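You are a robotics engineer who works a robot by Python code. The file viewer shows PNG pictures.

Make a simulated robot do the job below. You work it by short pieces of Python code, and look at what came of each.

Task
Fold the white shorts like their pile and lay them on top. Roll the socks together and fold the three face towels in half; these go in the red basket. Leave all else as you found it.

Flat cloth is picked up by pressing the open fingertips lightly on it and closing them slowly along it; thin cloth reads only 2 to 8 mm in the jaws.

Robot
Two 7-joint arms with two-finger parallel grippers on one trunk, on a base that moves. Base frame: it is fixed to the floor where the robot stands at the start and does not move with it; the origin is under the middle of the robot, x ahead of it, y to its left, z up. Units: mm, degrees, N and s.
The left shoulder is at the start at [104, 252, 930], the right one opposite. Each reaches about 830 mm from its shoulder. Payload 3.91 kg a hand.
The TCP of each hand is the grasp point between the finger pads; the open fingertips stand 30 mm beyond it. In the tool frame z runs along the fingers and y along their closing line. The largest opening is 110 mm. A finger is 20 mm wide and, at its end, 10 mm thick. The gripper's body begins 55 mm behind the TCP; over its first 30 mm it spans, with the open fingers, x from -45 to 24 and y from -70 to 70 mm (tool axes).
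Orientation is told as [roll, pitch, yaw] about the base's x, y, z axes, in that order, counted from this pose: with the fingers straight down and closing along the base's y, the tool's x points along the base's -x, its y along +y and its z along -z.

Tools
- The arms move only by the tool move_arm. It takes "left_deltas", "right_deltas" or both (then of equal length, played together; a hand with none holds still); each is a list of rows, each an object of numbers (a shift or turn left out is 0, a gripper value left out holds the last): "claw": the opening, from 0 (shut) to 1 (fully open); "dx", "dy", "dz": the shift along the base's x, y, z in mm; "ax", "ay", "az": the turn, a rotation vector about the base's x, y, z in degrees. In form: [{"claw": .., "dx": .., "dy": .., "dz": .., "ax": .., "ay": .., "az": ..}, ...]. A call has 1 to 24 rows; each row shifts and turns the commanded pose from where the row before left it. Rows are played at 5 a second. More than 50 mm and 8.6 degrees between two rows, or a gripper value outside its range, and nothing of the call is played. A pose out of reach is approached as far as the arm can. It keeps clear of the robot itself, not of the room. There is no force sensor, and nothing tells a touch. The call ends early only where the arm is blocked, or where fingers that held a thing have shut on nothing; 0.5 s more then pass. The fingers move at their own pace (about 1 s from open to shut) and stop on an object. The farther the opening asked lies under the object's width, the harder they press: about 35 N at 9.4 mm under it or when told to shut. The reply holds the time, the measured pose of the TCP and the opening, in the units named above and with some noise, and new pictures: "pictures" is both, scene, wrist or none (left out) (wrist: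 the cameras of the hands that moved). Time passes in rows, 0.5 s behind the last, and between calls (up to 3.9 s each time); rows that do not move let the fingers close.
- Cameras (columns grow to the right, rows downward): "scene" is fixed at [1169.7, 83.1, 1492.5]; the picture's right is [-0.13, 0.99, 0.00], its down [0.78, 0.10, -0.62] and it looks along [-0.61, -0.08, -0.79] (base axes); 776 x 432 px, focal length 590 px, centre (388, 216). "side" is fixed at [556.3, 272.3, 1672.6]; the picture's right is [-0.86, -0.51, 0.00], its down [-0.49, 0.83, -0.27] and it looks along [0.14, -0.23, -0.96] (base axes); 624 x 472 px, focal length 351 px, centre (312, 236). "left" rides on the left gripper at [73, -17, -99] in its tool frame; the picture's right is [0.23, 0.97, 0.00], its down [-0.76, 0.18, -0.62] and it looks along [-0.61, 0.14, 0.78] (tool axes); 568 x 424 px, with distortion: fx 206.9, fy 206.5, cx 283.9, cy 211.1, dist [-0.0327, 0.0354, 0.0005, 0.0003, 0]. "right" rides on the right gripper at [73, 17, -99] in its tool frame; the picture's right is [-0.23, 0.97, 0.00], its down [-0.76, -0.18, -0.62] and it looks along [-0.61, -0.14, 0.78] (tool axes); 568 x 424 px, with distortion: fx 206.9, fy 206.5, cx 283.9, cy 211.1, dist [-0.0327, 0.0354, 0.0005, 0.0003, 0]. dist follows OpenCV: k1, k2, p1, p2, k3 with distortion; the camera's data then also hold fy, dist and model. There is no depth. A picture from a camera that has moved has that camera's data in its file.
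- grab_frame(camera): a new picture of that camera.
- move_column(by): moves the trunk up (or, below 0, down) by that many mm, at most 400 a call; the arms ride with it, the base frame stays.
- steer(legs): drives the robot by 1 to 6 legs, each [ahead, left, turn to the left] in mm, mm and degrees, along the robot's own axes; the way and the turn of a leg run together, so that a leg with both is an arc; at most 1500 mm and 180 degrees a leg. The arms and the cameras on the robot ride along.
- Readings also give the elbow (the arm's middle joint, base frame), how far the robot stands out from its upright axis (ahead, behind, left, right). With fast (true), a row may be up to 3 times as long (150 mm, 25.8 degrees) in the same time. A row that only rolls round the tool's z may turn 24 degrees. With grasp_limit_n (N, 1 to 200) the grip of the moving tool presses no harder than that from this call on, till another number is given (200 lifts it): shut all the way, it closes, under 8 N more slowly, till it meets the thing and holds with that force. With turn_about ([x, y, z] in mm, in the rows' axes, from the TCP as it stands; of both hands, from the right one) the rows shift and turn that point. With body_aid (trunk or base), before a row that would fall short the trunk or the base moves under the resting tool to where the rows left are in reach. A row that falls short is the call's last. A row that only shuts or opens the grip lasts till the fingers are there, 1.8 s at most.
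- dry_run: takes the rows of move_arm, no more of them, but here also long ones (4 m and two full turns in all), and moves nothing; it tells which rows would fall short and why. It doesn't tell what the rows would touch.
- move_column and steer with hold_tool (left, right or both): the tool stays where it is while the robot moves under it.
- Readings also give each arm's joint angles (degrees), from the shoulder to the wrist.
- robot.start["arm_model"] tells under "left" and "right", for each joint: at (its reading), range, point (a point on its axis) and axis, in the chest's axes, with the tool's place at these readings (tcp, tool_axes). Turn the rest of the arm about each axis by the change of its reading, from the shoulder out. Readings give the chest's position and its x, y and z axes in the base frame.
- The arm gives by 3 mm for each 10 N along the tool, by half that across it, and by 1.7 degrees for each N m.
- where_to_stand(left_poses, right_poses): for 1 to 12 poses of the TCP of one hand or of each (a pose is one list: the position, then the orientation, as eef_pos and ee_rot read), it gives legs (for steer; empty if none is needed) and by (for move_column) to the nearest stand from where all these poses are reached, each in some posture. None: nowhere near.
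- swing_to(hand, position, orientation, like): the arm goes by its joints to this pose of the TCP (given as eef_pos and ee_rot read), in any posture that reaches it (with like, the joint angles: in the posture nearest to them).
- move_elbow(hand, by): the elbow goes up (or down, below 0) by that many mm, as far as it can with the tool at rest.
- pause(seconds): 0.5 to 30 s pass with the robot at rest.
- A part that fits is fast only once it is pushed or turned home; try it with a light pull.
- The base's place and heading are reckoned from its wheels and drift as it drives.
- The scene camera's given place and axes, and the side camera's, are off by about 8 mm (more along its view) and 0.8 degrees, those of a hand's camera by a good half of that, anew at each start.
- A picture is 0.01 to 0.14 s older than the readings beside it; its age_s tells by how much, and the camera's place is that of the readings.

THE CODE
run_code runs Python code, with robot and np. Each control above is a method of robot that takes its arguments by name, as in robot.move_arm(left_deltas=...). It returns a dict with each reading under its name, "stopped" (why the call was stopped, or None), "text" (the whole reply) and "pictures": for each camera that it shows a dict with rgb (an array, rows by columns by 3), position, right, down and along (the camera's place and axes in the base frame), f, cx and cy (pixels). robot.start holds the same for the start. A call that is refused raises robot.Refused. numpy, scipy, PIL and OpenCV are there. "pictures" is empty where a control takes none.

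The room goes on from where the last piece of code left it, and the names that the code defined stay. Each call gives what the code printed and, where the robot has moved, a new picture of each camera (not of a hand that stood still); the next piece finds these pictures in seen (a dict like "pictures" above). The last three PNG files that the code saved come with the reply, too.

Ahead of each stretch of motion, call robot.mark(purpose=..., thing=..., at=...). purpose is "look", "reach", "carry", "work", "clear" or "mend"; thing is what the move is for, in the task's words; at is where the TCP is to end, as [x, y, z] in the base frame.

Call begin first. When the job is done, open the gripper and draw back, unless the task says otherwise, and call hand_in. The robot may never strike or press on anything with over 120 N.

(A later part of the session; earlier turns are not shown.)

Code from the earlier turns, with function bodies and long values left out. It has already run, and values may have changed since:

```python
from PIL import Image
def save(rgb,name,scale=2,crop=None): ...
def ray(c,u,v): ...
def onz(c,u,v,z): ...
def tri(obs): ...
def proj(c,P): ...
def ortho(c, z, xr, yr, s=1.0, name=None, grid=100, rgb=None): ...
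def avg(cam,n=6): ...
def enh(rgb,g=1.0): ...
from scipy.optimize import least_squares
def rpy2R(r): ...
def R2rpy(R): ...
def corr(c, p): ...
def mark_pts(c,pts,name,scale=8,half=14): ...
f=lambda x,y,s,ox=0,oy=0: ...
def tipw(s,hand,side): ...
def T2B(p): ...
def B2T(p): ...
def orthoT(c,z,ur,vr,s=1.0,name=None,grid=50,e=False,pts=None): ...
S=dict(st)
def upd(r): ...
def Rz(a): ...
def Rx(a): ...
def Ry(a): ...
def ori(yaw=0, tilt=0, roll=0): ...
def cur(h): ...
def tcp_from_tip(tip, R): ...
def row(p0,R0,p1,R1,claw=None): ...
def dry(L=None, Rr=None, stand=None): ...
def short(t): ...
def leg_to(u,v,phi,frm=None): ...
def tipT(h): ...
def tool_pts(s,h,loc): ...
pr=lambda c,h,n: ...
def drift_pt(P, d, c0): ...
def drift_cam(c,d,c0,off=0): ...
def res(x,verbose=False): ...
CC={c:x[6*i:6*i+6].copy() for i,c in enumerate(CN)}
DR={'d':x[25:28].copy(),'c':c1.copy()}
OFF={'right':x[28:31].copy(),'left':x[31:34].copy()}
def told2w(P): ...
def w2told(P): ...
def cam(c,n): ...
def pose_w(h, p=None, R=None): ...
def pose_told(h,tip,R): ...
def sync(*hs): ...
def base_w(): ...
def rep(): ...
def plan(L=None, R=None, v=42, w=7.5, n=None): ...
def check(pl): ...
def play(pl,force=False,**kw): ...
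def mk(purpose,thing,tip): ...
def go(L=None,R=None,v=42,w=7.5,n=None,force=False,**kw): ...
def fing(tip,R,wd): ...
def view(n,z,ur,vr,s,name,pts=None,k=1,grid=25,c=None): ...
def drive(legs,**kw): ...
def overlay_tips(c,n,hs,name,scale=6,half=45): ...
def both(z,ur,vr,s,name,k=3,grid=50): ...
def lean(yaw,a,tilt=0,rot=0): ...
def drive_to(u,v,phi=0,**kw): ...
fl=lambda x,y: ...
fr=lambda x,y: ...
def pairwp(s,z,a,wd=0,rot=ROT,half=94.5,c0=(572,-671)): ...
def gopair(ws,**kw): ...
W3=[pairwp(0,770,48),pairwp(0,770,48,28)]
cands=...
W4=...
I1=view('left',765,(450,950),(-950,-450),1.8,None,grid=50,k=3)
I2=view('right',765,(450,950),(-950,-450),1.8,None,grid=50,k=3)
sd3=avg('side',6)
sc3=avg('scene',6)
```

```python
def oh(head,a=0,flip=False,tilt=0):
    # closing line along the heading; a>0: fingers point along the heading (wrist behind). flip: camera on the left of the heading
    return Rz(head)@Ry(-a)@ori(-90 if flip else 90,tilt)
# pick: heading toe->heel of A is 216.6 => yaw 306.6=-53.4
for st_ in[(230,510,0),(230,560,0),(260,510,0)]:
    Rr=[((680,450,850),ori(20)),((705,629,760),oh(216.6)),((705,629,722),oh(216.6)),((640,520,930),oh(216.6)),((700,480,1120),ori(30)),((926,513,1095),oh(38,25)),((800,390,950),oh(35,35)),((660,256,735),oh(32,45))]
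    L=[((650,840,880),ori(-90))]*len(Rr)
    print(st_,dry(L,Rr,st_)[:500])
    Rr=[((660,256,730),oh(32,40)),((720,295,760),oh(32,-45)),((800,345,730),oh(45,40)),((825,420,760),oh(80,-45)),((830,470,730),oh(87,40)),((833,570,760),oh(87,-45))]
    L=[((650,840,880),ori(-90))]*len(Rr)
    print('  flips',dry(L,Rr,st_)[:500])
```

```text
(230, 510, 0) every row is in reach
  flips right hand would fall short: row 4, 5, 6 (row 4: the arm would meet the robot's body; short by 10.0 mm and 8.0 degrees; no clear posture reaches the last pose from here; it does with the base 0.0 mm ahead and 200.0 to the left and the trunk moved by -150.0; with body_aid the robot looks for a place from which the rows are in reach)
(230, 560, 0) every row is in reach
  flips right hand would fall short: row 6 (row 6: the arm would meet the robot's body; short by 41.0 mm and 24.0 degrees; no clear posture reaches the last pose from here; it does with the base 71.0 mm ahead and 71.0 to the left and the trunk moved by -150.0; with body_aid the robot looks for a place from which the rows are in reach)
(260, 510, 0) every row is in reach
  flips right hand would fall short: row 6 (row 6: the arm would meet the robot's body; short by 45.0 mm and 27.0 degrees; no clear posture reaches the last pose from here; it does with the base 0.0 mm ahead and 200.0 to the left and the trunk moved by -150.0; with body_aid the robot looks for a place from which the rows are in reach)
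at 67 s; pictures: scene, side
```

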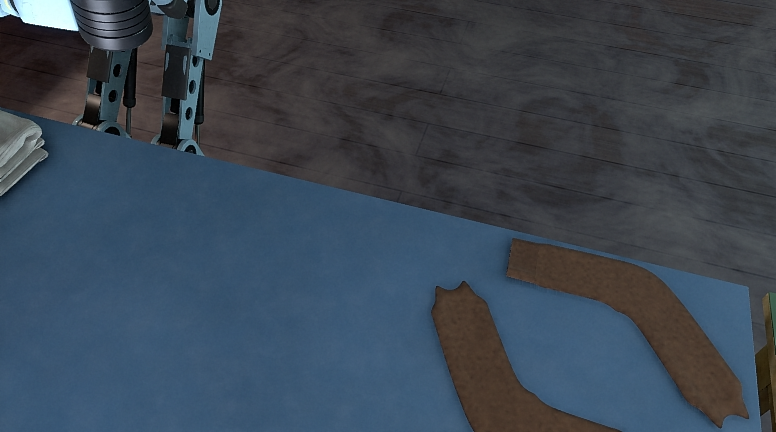

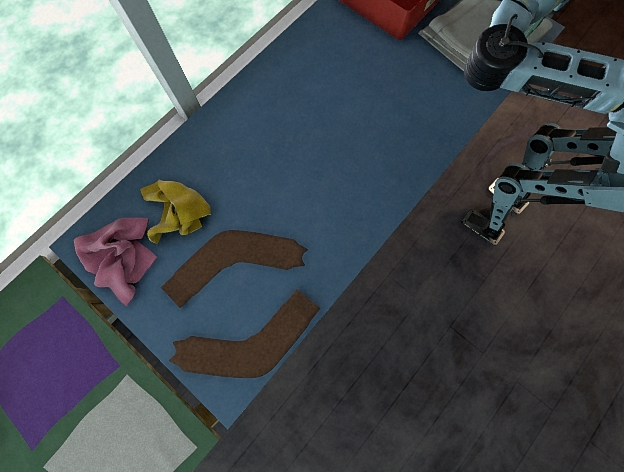

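```python
mk('reach','socks',(705,629,722))
drive_to(250,530);rep()
```

```text
t 77.9 stopped None base [249.7 522.8   1.1] chest z 1104.2
left tip [655.5 610.7 900.1] meas-cmd [0. 0. 0.] rpy [ -0.1  -0.2 -94.7] w 44.6 q [114, 28, -79, 119, 89, -99, -6] elb [ 613.  920. 1067.]
right tip [639.8 421.7 900.7] meas-cmd [0. 0. 0.] rpy [-0.1  0.  85.3] w 45.4 q [115, 34, -79, 126, 91, -99, 6] elb [ 619.  119. 1074.]
at 78 s; pictures: scene, right, left, side
```

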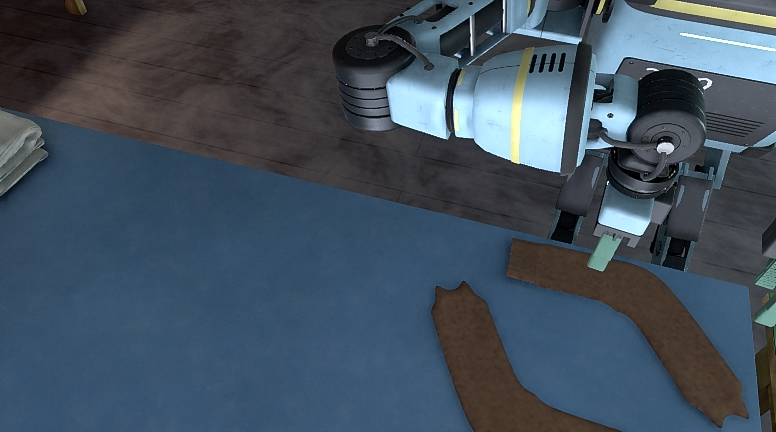

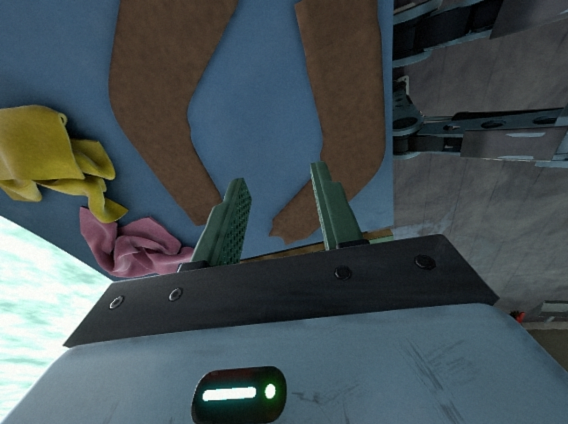

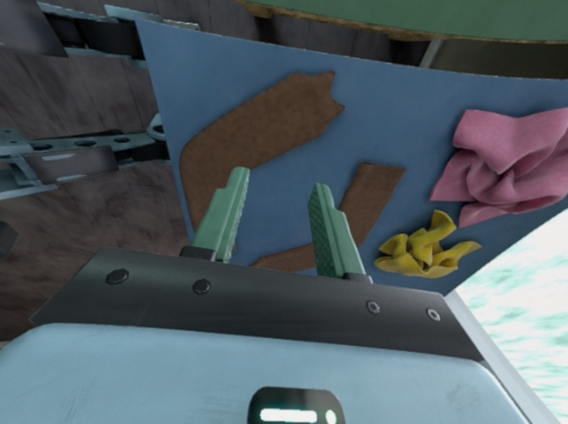

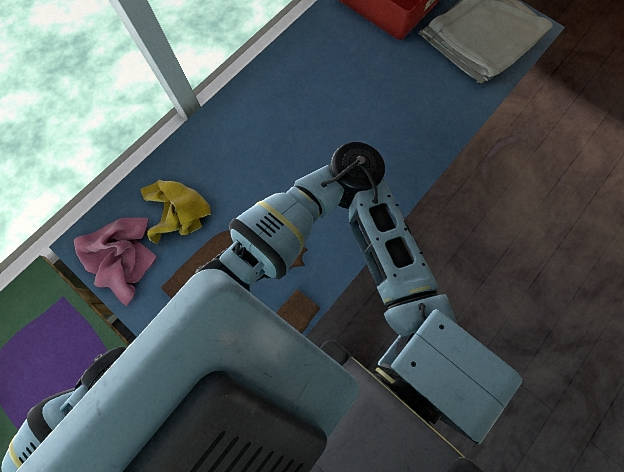

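```python
def fit_drift(obs,verbose=True):
    # obs: (camera dict, name, (u,v), world point in table axes)
    c0=np.array([*S['robot x, y, heading'][:2],0]);w0=told2w(c0)-c0
    def r(d):
        out=[]
        for c,n,uv,P in obs:
            e=drift_cam(corr(c,CC[n]),d,c0,OFF[n]);out+=list((B2T(onz(e,*uv,P[2]))-P)[:2])
        return np.array(out)
    s=least_squares(r,[w0[0],w0[1],DR['d'][2]],loss='soft_l1',f_scale=3)
    if verbose:print('drift',s.x.round(2),'was',w0.round(1),DR['d'][2].round(2),'res',r(s.x).round(1))
    DR['d']=s.x.copy();DR['c']=c0
Ls=avg('left',4);Rs=avg('right',4)
ob=[(Ls,'left',(133,20),(497,684,720)),(Ls,'left',(333,71),(719,668,724)),(Ls,'left',(346,107),(745,631,724)),(Ls,'left',(360,163),(793,561,724)),(Ls,'left',(405,168),(871,557,724)),
(Rs,'right',(295,3),(594,320,724)),(Rs,'right',(270,235),(745,631,724)),(Rs,'right',(287,243),(719,668,724)),(Rs,'right',(394,226),(497,684,720))]
mark_pts(Ls,[o[2] for o in ob[:5]],'a.png');mark_pts(Rs,[o[2] for o in ob[5:]],'b.png')
fit_drift(ob);rep()
```

```text
drift [12.03  2.74 -1.71] was [ 3.9 -1.   0. ] -0.5 res [-1.9 -0.8 -0.3  1.5  1.6  2.   0.4 -3.2 -3.5  1.9  1.8  0.3 -0.7 -2.3
 -0.4 -5.1  2.7  4.6]
t 77.9 stopped None base [257.  528.   -0.2] chest z 1104.2
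left tip [664.6 607.3 900.1] meas-cmd [0. 0. 0.] rpy [ -0.1  -0.2 -96. ] w 44.6 q [114, 28, -79, 119, 89, -99, -6] elb [ 613.  920. 1067.]
right tip [644.9 418.7 900.7] meas-cmd [0. 0. 0.] rpy [-0.1  0.  84. ] w 45.4 q [115, 34, -79, 126, 91, -99, 6] elb [ 619.  119. 1074.]
at 78 s; pictures: a.png, b.png
```

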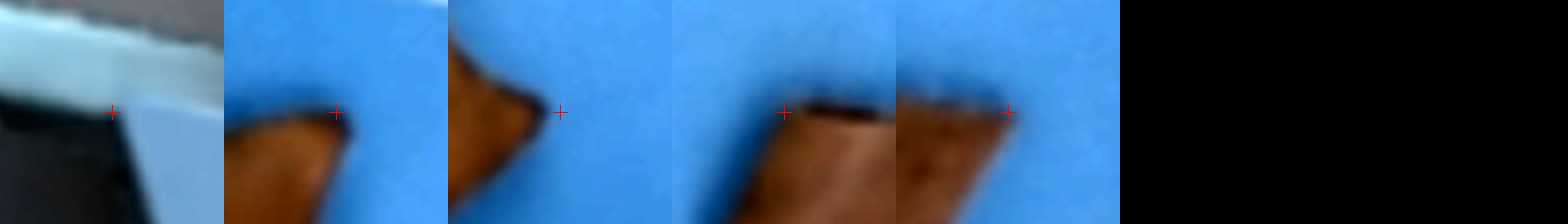

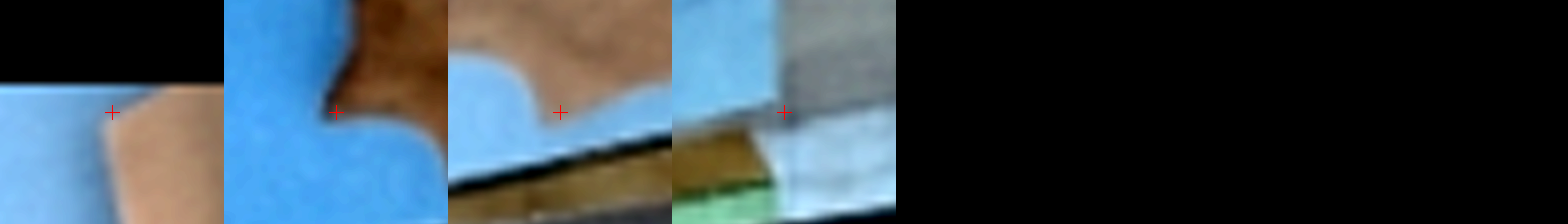

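```python
dd=[(1,-2.5),(1.2,0.3),(-2,-0.7),(1,-1),(0.5,-0.7),(-1,1.5),(-1.6,1),(-2,2),(-1,-2)]
ob=[(o[0],o[1],(o[2][0]+d[0],o[2][1]+d[1]),o[3]) for o,d in zip(ob,dd)];fit_drift(ob)
OA=oh(216.6)
mk('reach','socks',(692,621,722))
go(L=[((670,780,905),ori(-95),45),((670,880,900),ori(-95),45),None],R=[((668,520,850),ori(15),45),((692,621,745),OA,44),((692,621,720.5),OA,44)],v=[40,40,7]);rep()
view('right',724,(600,800),(520,720),4,'a.png',k=2)
```

```text
drift [10.3   3.68 -1.86] was [12.   2.7  0. ] -1.71 res [-1.6  1.2 -0.3  0.7 -2.9  1.8 -0.5 -2.3 -5.1  2.   0.6  0.6  1.9 -1.3
  4.2 -1.1  3.1 -1.8]
t 83.5 stopped None base [255.2 528.5  -0.3] chest z 1104.0
left tip [669.9 879.4 899.6] meas-cmd [-0.1 -0.6 -0.4] rpy [  0.    0.1 -95.2] w 44.6 q [109, 74, -73, 124, 91, -97, -46] elb [ 421. 1095. 1079.]
right tip [692.7 621.2 723.7] meas-cmd [0.7 0.2 3.2] rpy [  0.1  -0.1 -53.1] w 43.6 q [97, -2, -88, 82, 66, -89, 137] elb [627. 325. 964.]
at 84 s; pictures: scene, right, left, side, a.png
```

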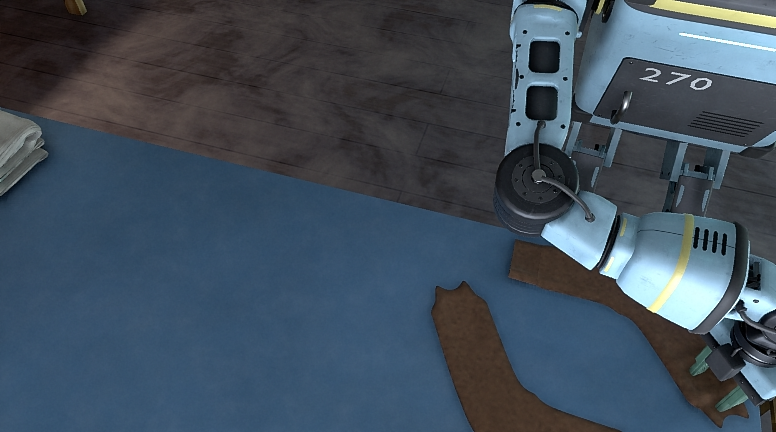

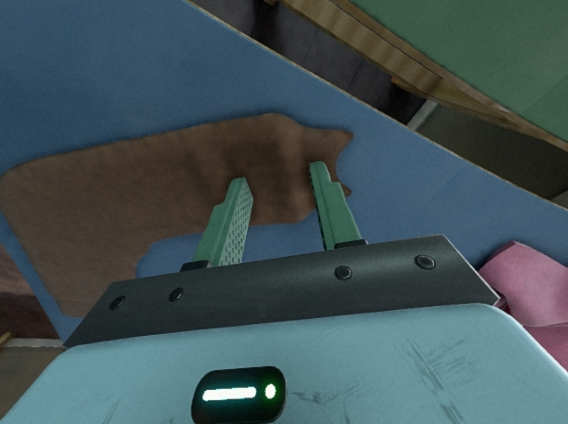

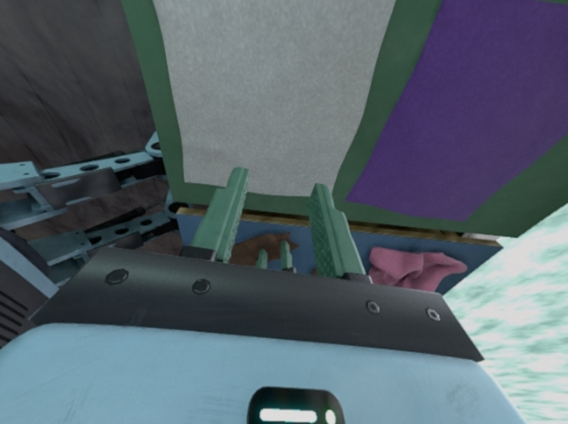

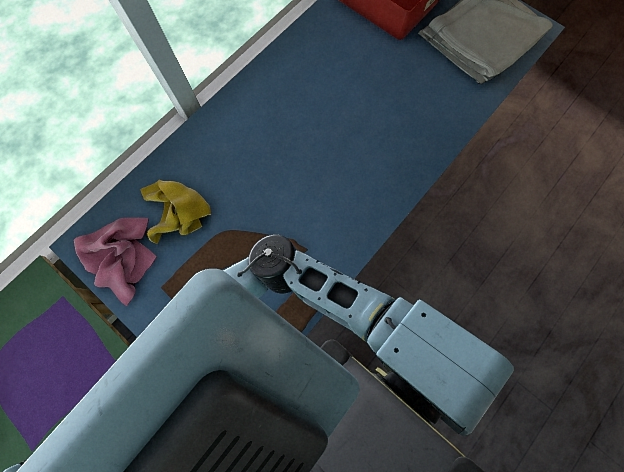

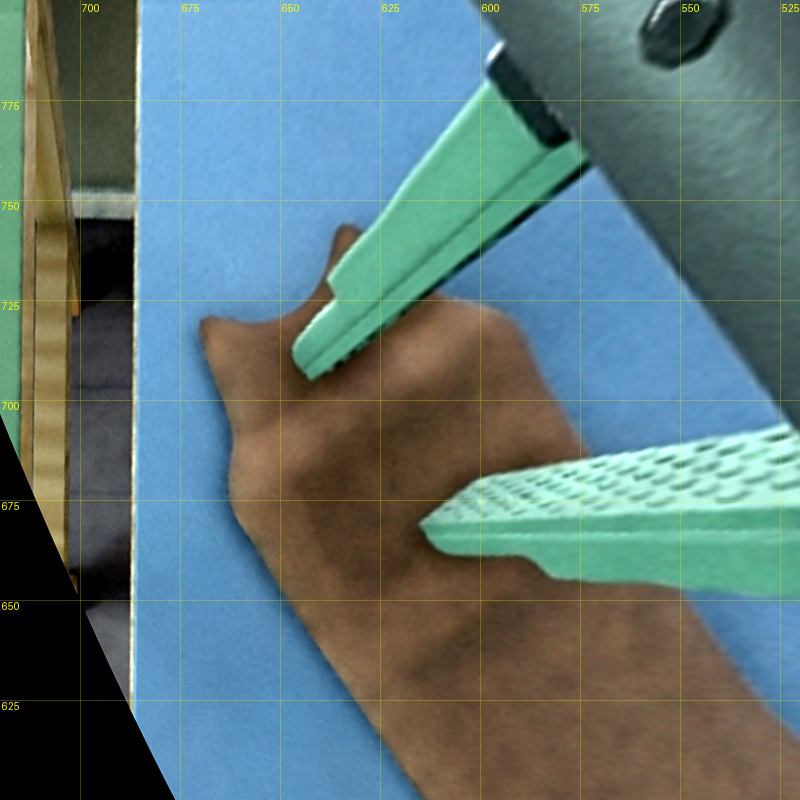

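```python
go(R=[((692,621,721.3),None,14),(None,None,0),None],n=[5,1,1]);rep()
if S['right_width']>2:
    mk('carry','socks',(665,259,735))
    pl=plan(R=[((688,617,750),OA,0),((660,560,920),OA,0),((690,520,1100),ori(-35),0),((800,500,1130),ori(45),0),((900,500,1125),oh(32,22),0)],v=[12,30,32,30,25],w=8.4)
    print(check(pl));play(pl);rep()
```

```text
t 95.5 stopped None base [255.2 528.5  -0.3] chest z 1104.0
left tip [669.9 879.4 899.8] meas-cmd [-0.1 -0.6 -0.2] rpy [  0.    0.1 -95.2] w 44.6 q [109, 74, -73, 124, 91, -97, -46] elb [ 421. 1095. 1079.]
right tip [691.9 621.  723.9] meas-cmd [-0.1  0.   2.6] rpy [  0.4   0.2 -53.3] w 4.8 q [97, -2, -88, 83, 66, -89, 137] elb [628. 323. 963.]
(36, 'every row is in reach')
t 104.0 stopped None base [255.2 528.5  -0.3] chest z 1104.3
left tip [670.2 879.5 899.6] meas-cmd [ 0.2 -0.5 -0.4] rpy [  0.    0.1 -95.2] w 44.6 q [109, 74, -73, 124, 91, -97, -46] elb [ 421. 1094. 1079.]
right tip [ 900.9  499.6 1125.3] meas-cmd [ 0.9 -0.4  0.3] rpy [-22.1   0.3 122. ] w 3.2 q [141, 10, -81, 60, 94, -90, -71] elb [ 635.  253. 1216.]
at 105 s; pictures: scene, right, side
```

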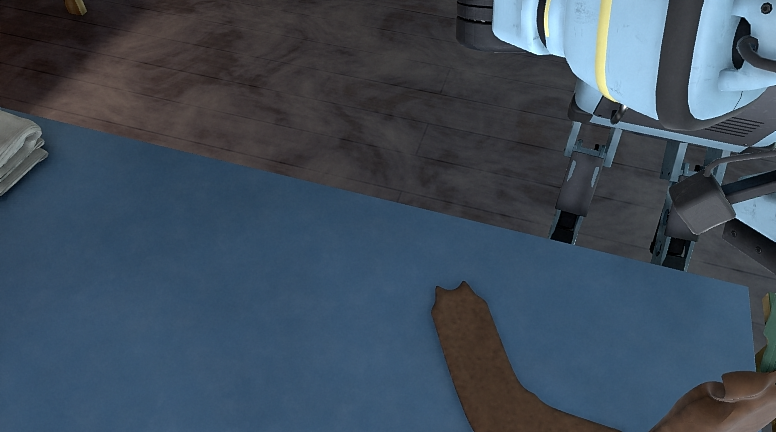

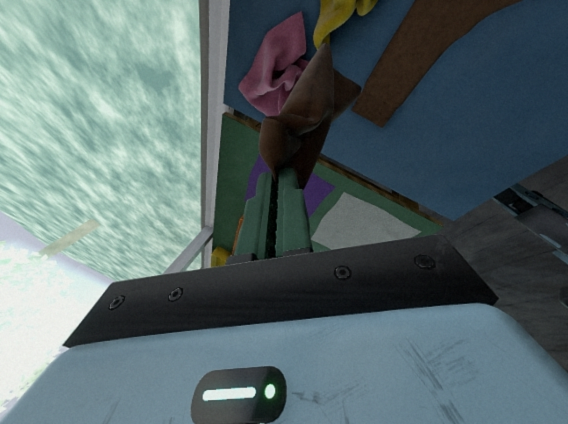

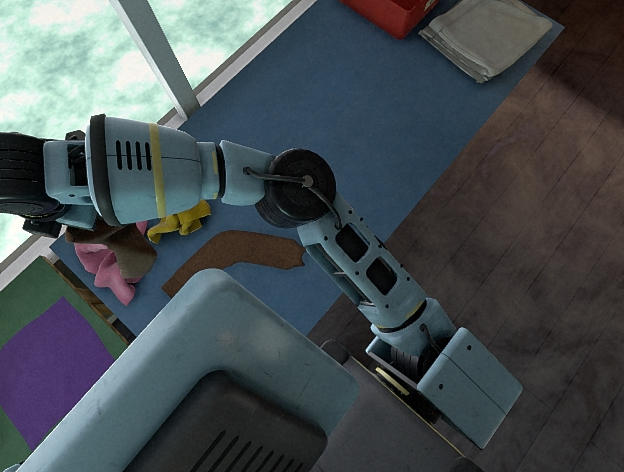

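```python
Ra=avg('right',4);La=avg('left',4);sa=avg('side',4);ca=avg('scene',4)
save(enh(Ra['rgb'][0:220,200:440],0.6),'a.png',4.5)
save(enh(sa['rgb'][190:330,30:230],0.7),'b.png',6)
save(np.hstack([enh(La['rgb'][200:424,330:568],0.7),enh(ca['rgb'][208:432,560:776],0.7)]),'c.png',4)
```

```text
at 106 s; pictures: a.png, b.png, c.png
```

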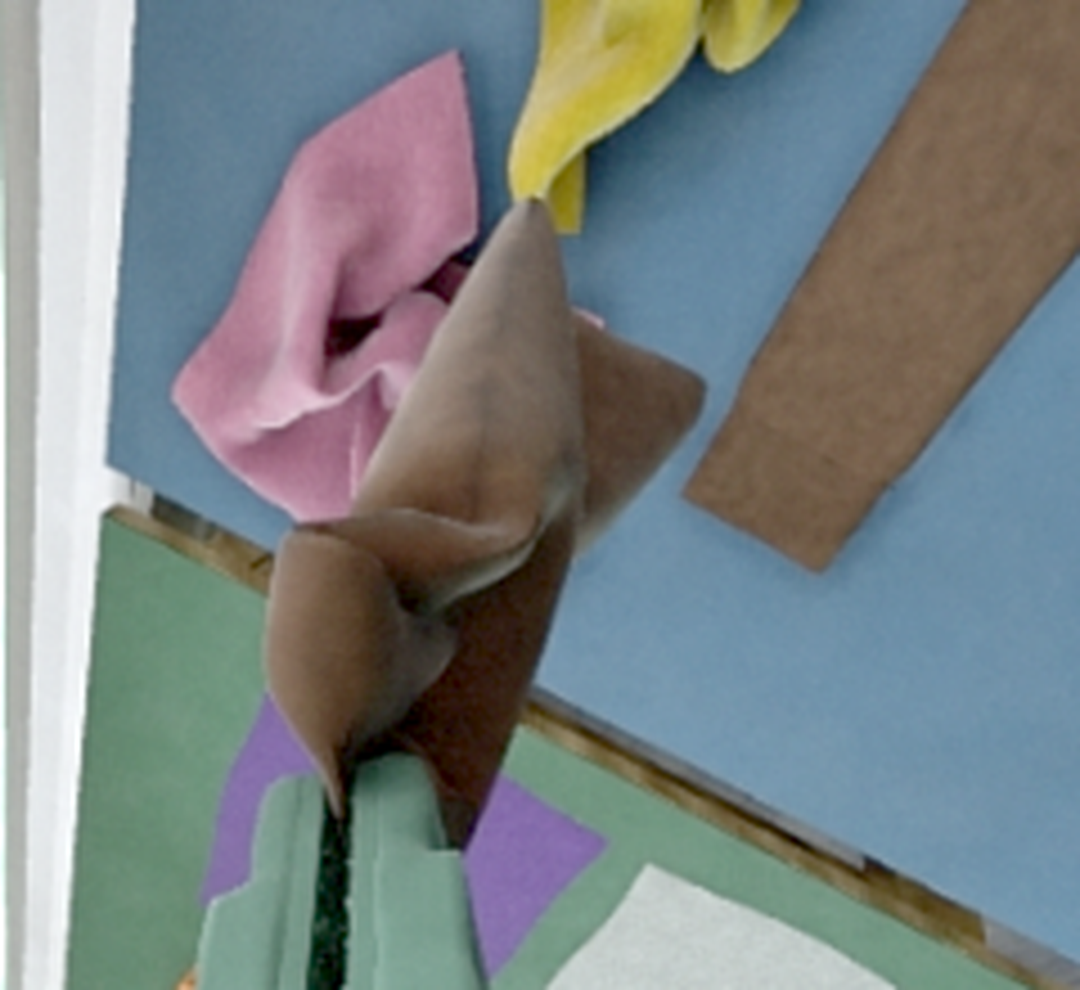

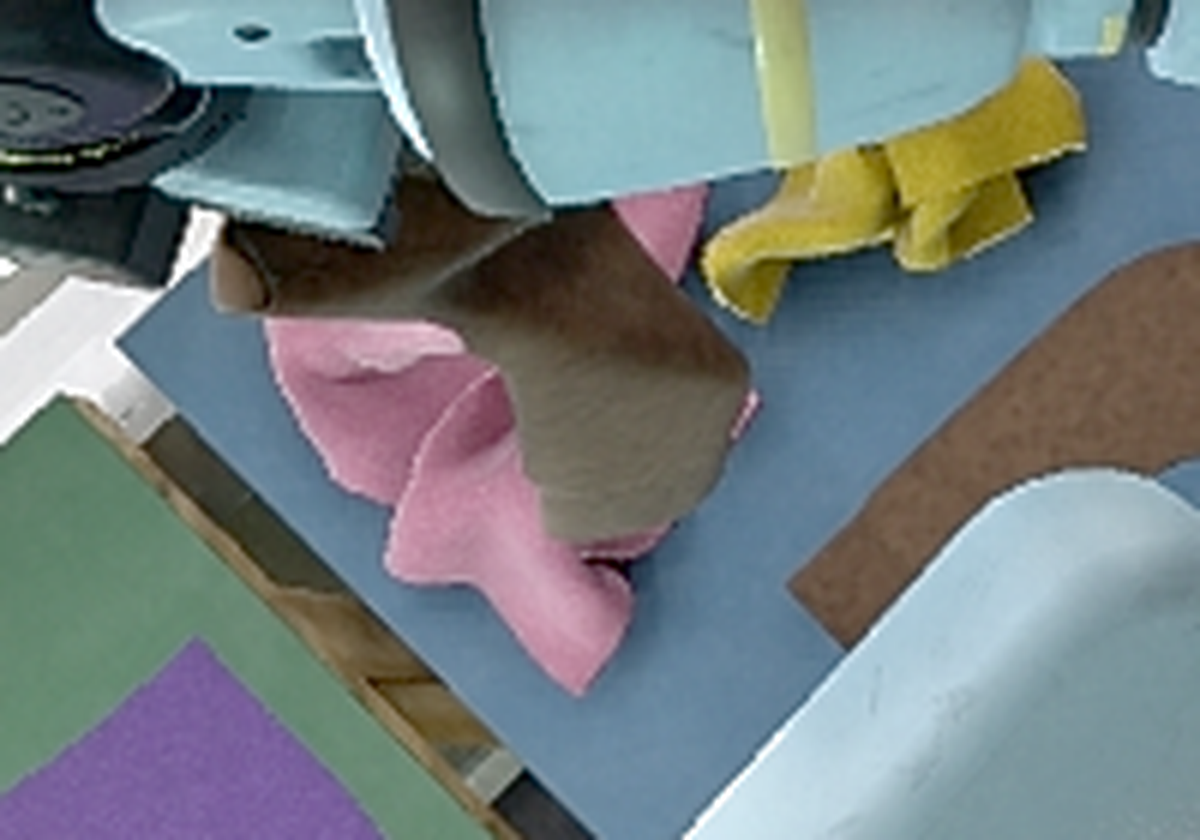

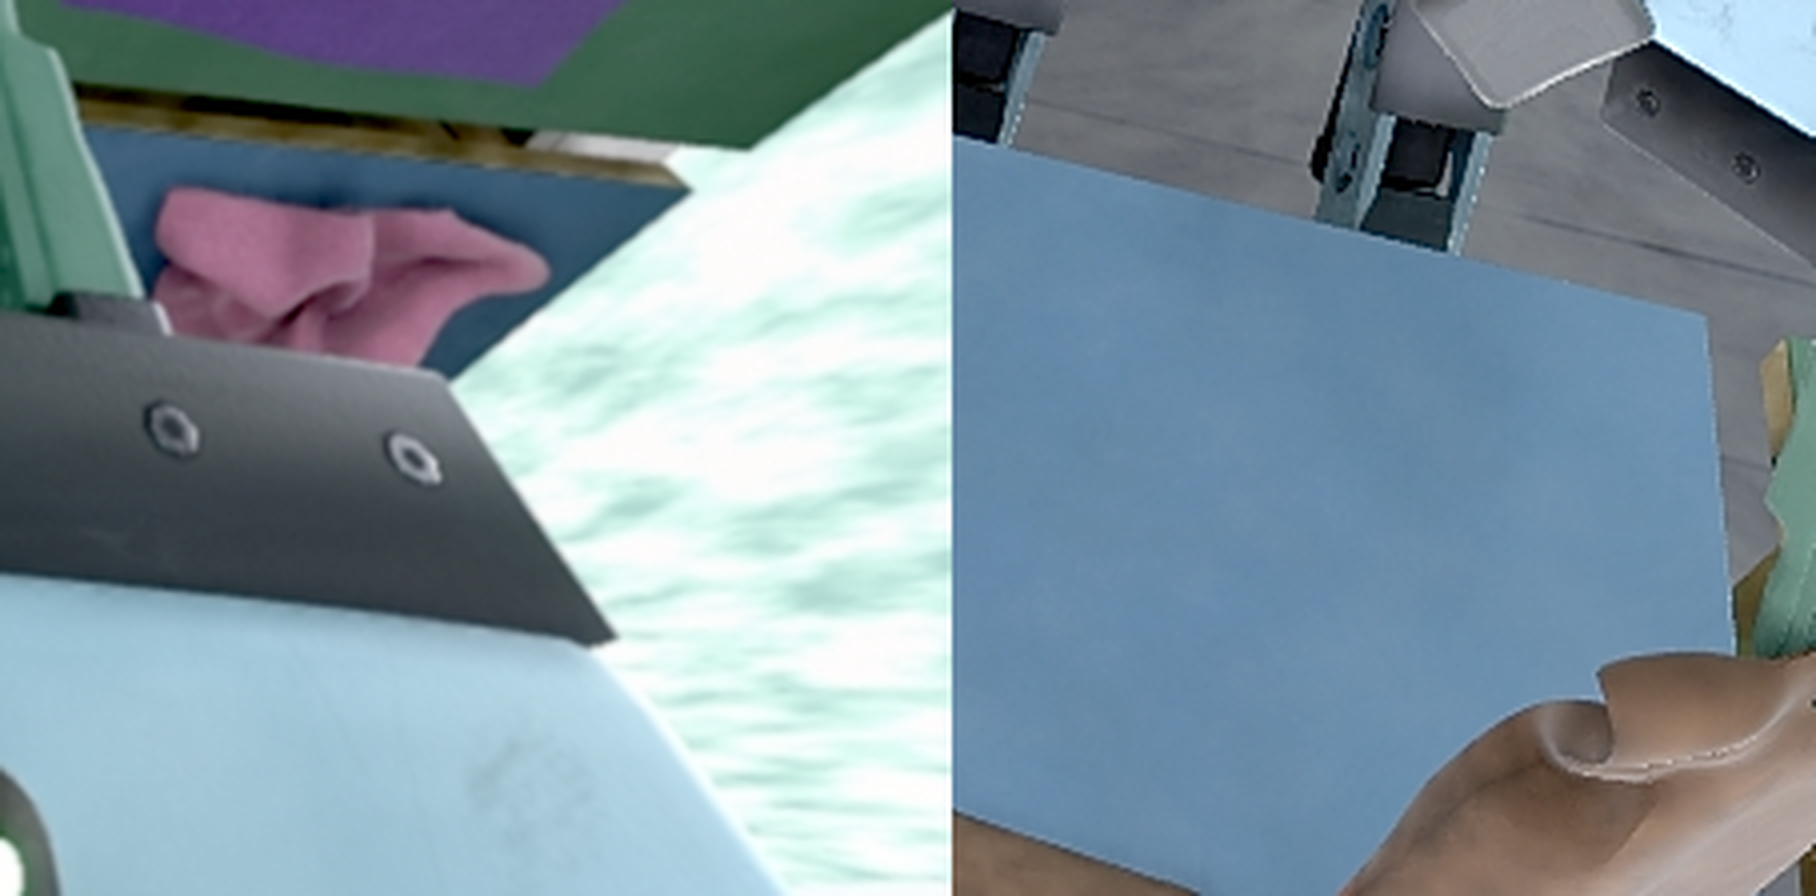

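```python
Rc_,sc_=cam(Ra,'right'),cam(sa,'side')
fr=lambda x,y:f(x,y,4.5,200,0);fs=lambda x,y:f(x,y,6,30,190)
for nm,a,b in[('c1',(705,385),(748,372)),('c1b',(705,385),(700,490)),('c1c',(705,385),(548,540))]:
    p,e=tri([(Rc_,*fr(*a)),(sc_,*fs(*b))]);print(nm,B2T(p).round(),np.round(e,1))
for nm,b in[('A',(748,372)),('B',(690,505)),('C',(548,540)),('D',(500,370)),('E',(620,205))]:
    print(nm,[B2T(onz(sc_,*fs(*b),z)).round().tolist() for z in(750,800,850,900,950)])
print('heel',[B2T(onz(Rc_,*fr(535,200),z)).round().tolist() for z in(850,900,950,1000)])
```

```text
c1 [886. 483. 868.] [1.4 1.4]
c1b [888. 517. 811.] [19.1 19.1]
c1c [883. 526. 887.] [44.2 44.2]
A [[943.0, 498.0, 750.0], [919.0, 491.0, 800.0], [894.0, 484.0, 850.0], [870.0, 477.0, 900.0], [845.0, 471.0, 950.0]]
B [[918.0, 555.0, 750.0], [895.0, 545.0, 800.0], [872.0, 535.0, 850.0], [849.0, 525.0, 900.0], [826.0, 515.0, 950.0]]
C [[953.0, 606.0, 750.0], [928.0, 593.0, 800.0], [903.0, 580.0, 850.0], [878.0, 568.0, 900.0], [853.0, 555.0, 950.0]]
D [[1027.0, 570.0, 750.0], [998.0, 559.0, 800.0], [969.0, 548.0, 850.0], [940.0, 538.0, 900.0], [911.0, 527.0, 950.0]]
E [[1044.0, 484.0, 750.0], [1014.0, 478.0, 800.0], [984.0, 471.0, 850.0], [955.0, 465.0, 900.0], [925.0, 459.0, 950.0]]
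heel [[964.0, 463.0, 850.0], [953.0, 456.0, 900.0], [943.0, 448.0, 950.0], [932.0, 440.0, 1000.0]]
at 106 s; pictures: none, as the robot has not moved
```

```python
def ol(yaw,head,a): return Rz(head)@Ry(-a)@Rz(-head)@ori(yaw)
go(R=[((900,508,1120),ol(184,32,22),0)],w=6);rep()
upd(robot.pause(seconds=0.5))
Ra=avg('right',3);sa=avg('side',3)
save(enh(Ra['rgb'][0:220,160:400],0.6),'a.png',4.5)
save(enh(sa['rgb'][190:330,30:230],0.7),'b.png',6)
```

```text
t 109.0 stopped None base [255.2 528.5  -0.3] chest z 1104.3
left tip [670.2 879.6 899.6] meas-cmd [ 0.2 -0.4 -0.4] rpy [  0.    0.1 -95.2] w 44.6 q [109, 74, -73, 124, 91, -97, -46] elb [ 421. 1095. 1079.]
right tip [ 899.7  507.2 1120.1] meas-cmd [-0.3 -0.8  0.1] rpy [ -10.4   19.4 -177.6] w 3.2 q [139, 9, -78, 59, 91, -92, -132] elb [ 637.  261. 1209.]
at 110 s; pictures: scene, right, side, a.png, b.png
```

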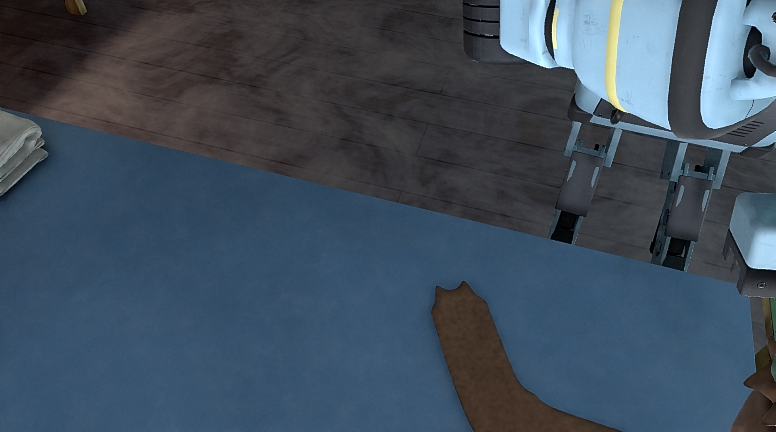

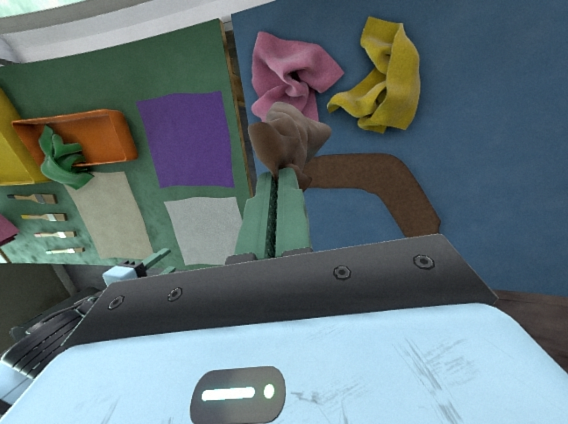

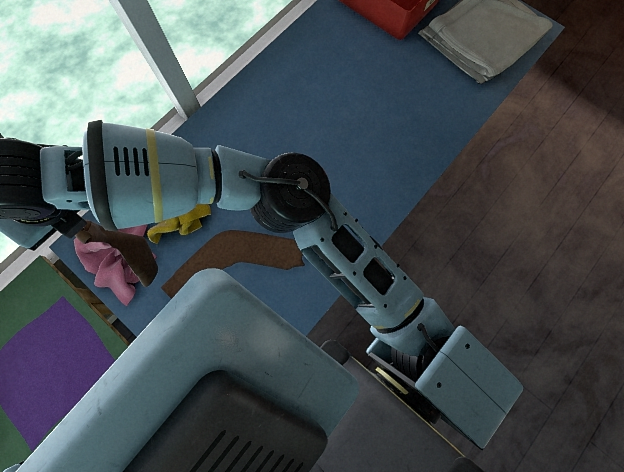

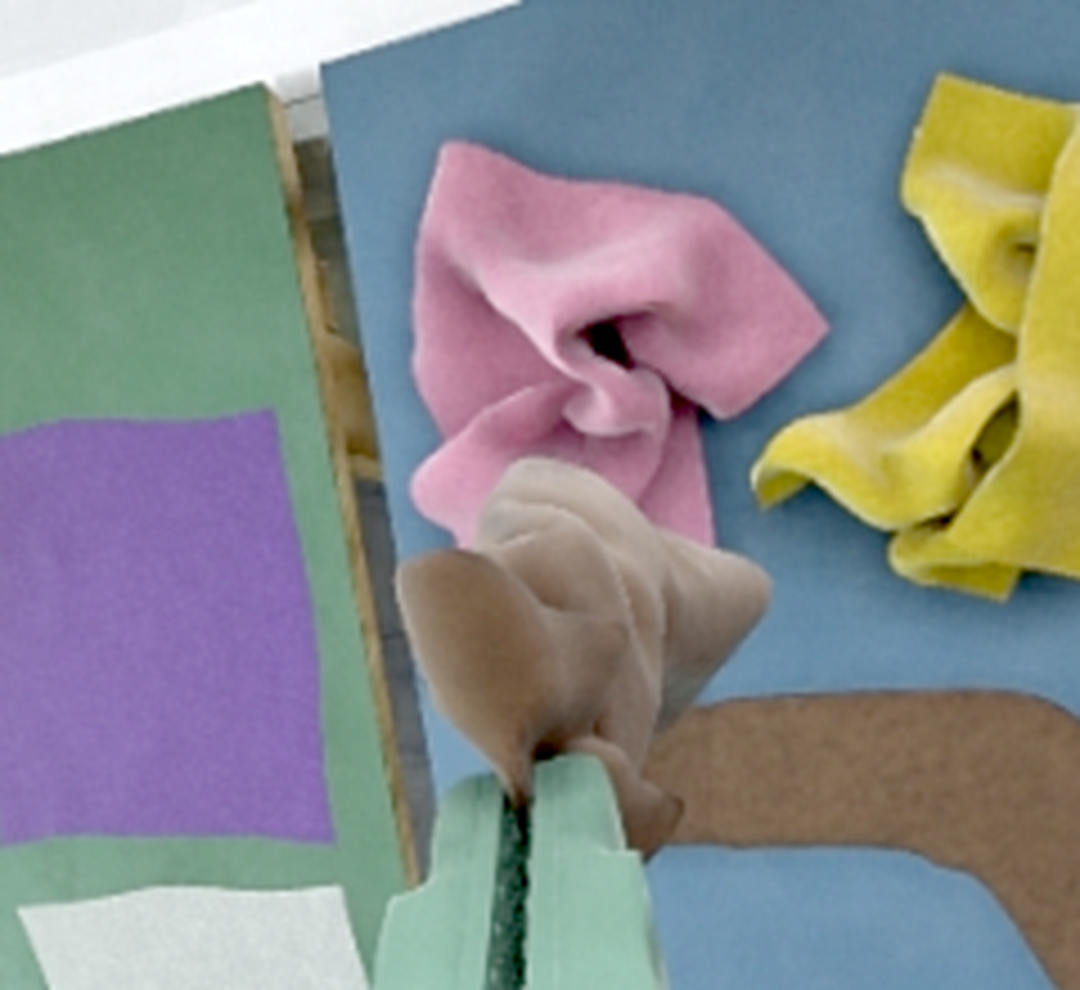

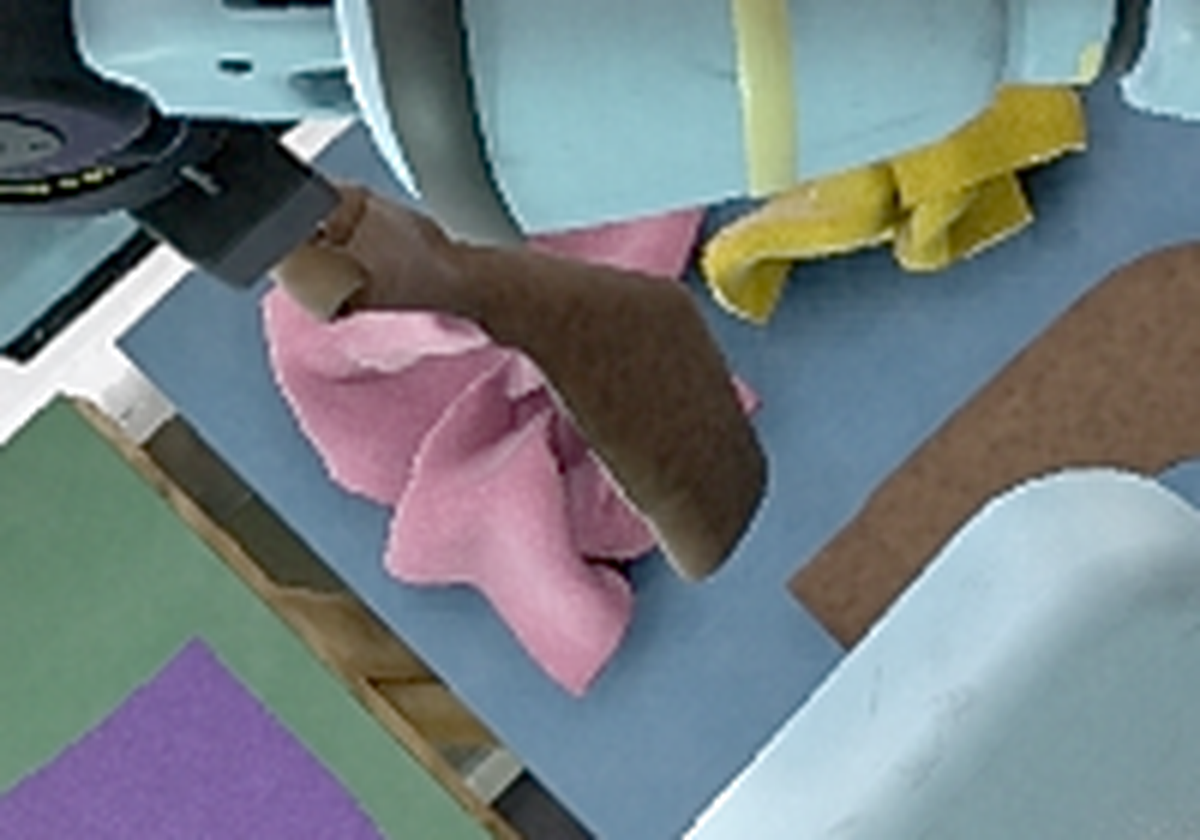

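```python
Rgreen=dict(Ra);DRgreen=dict(DR)
Rc_,sc_=cam(Ra,'right'),cam(sa,'side')
fr=lambda x,y:f(x,y,4.5,160,0)
for nm,a,b in[('heel',(770,590),(680,283)),('heel2',(770,590),(720,360)),('heel3',(770,590),(767,470))]:
    p,e=tri([(Rc_,*fr(*a)),(sc_,*fs(*b))]);print(nm,B2T(p).round(),np.round(e,1))
for nm,b in[('B',(767,470)),('C',(700,580))]:
    print(nm,[B2T(onz(sc_,*fs(*b),z)).round().tolist() for z in(730,760,790,820)])
view('right',721,(450,1250),(650,1750),1.5,'a.png',grid=50,c=Ra)
```

```text
heel [929. 477. 873.] [2.7 2.7]
heel2 [927. 488. 810.] [5.8 5.8]
heel3 [923. 507. 719.] [21.2 21.2]
B [[913.0, 526.0, 730.0], [899.0, 521.0, 760.0], [886.0, 516.0, 790.0], [873.0, 511.0, 820.0]]
C [[899.0, 579.0, 730.0], [886.0, 572.0, 760.0], [873.0, 565.0, 790.0], [860.0, 559.0, 820.0]]
at 110 s; pictures: a.png
```

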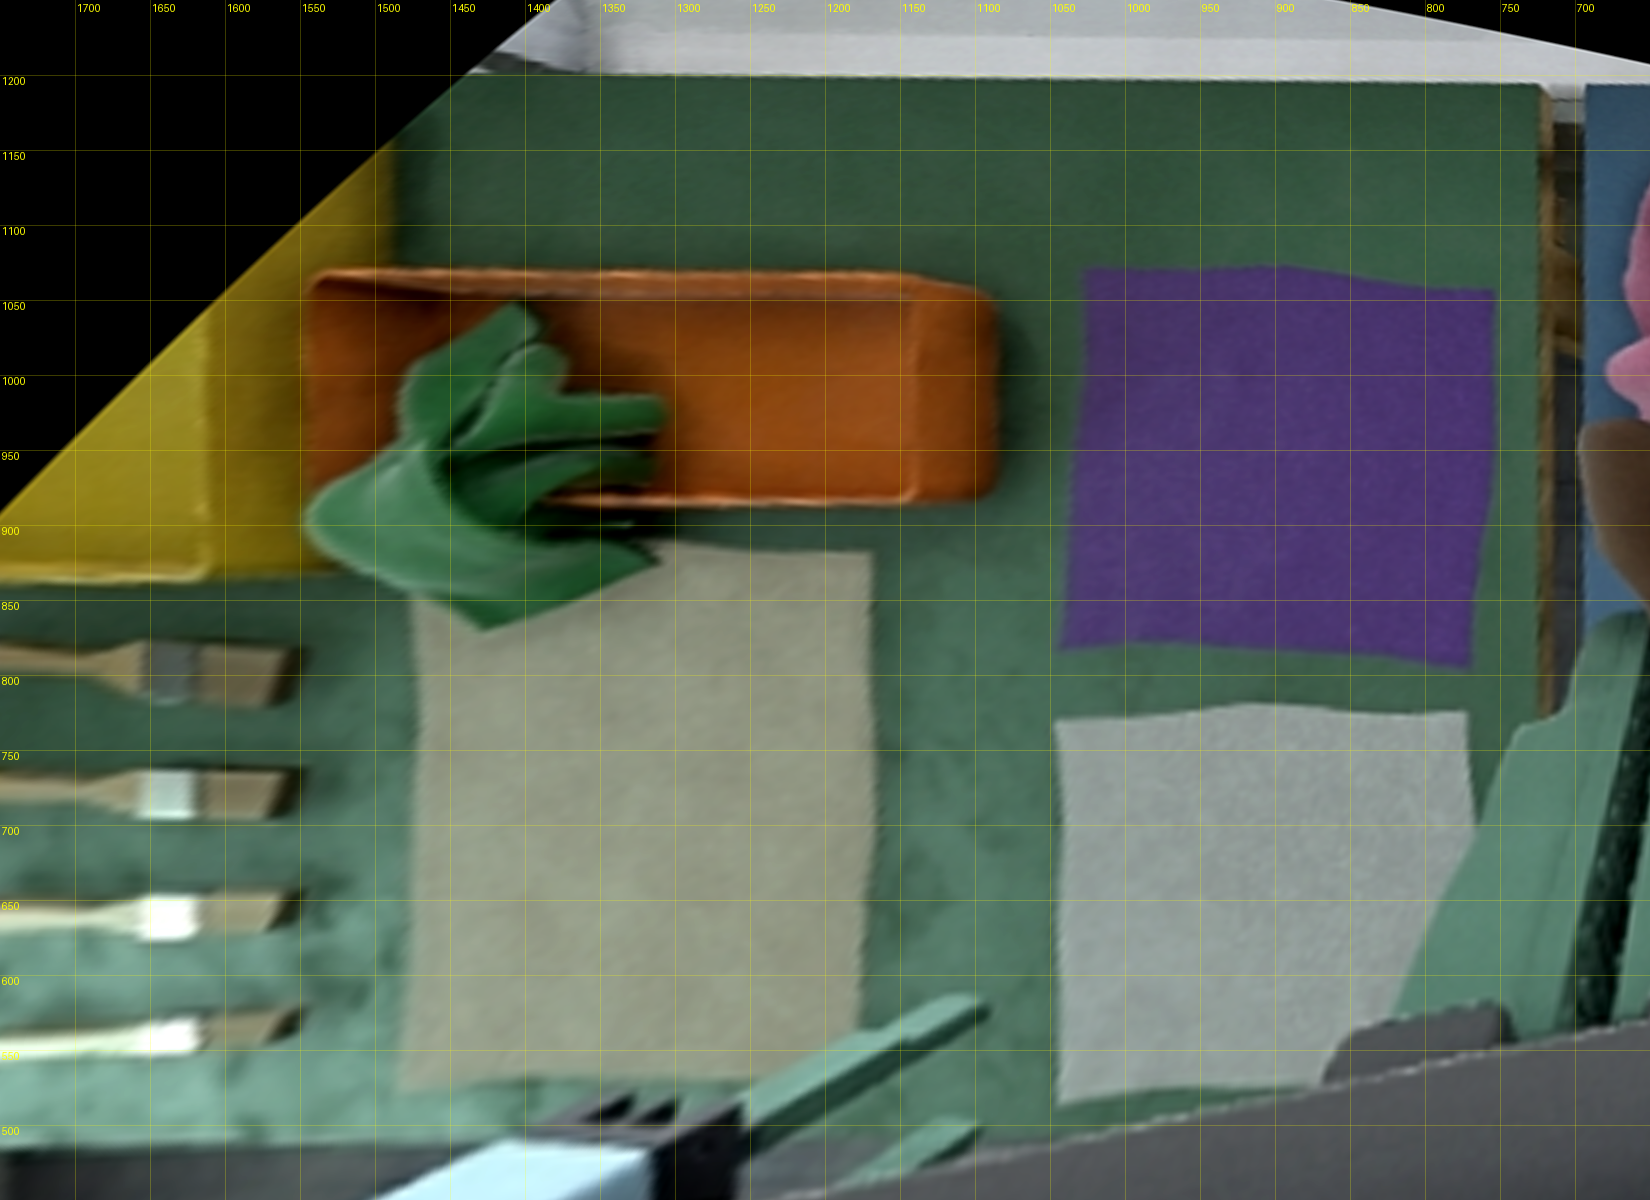

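```python
go(R=[((872,540,1108),ol(194,45,22),0),((858,522,1082),ol(194,48,24),0),((795,440,990),ol(185,50,28),0),((765,398,935),ol(170,48,30),0)],v=[14,12,18,18]);rep()
Ra=avg('right',3);sa=avg('side',3);ca=avg('scene',3)
save(enh(Ra['rgb'][0:260,100:440],0.6),'a.png',3.5)
save(enh(sa['rgb'][190:330,100:330],0.7),'b.png',5)
save(enh(ca['rgb'][220:432,400:776],0.7),'c.png',3)
```

```text
t 114.5 stopped None base [255.2 528.5  -0.3] chest z 1104.3
left tip [670.2 879.6 899.6] meas-cmd [ 0.2 -0.4 -0.4] rpy [  0.    0.1 -95.2] w 44.6 q [110, 74, -75, 124, 91, -96, -46] elb [ 420. 1095. 1082.]
right tip [764.9 397.  935.3] meas-cmd [-0.1 -1.   0.3] rpy [-25.9  15.7 166.8] w 3.2 q [117, 50, -79, 121, 81, -70, -99] elb [ 564.   44. 1086.]
at 115 s; pictures: scene, right, side, a.png, b.png, c.png
```

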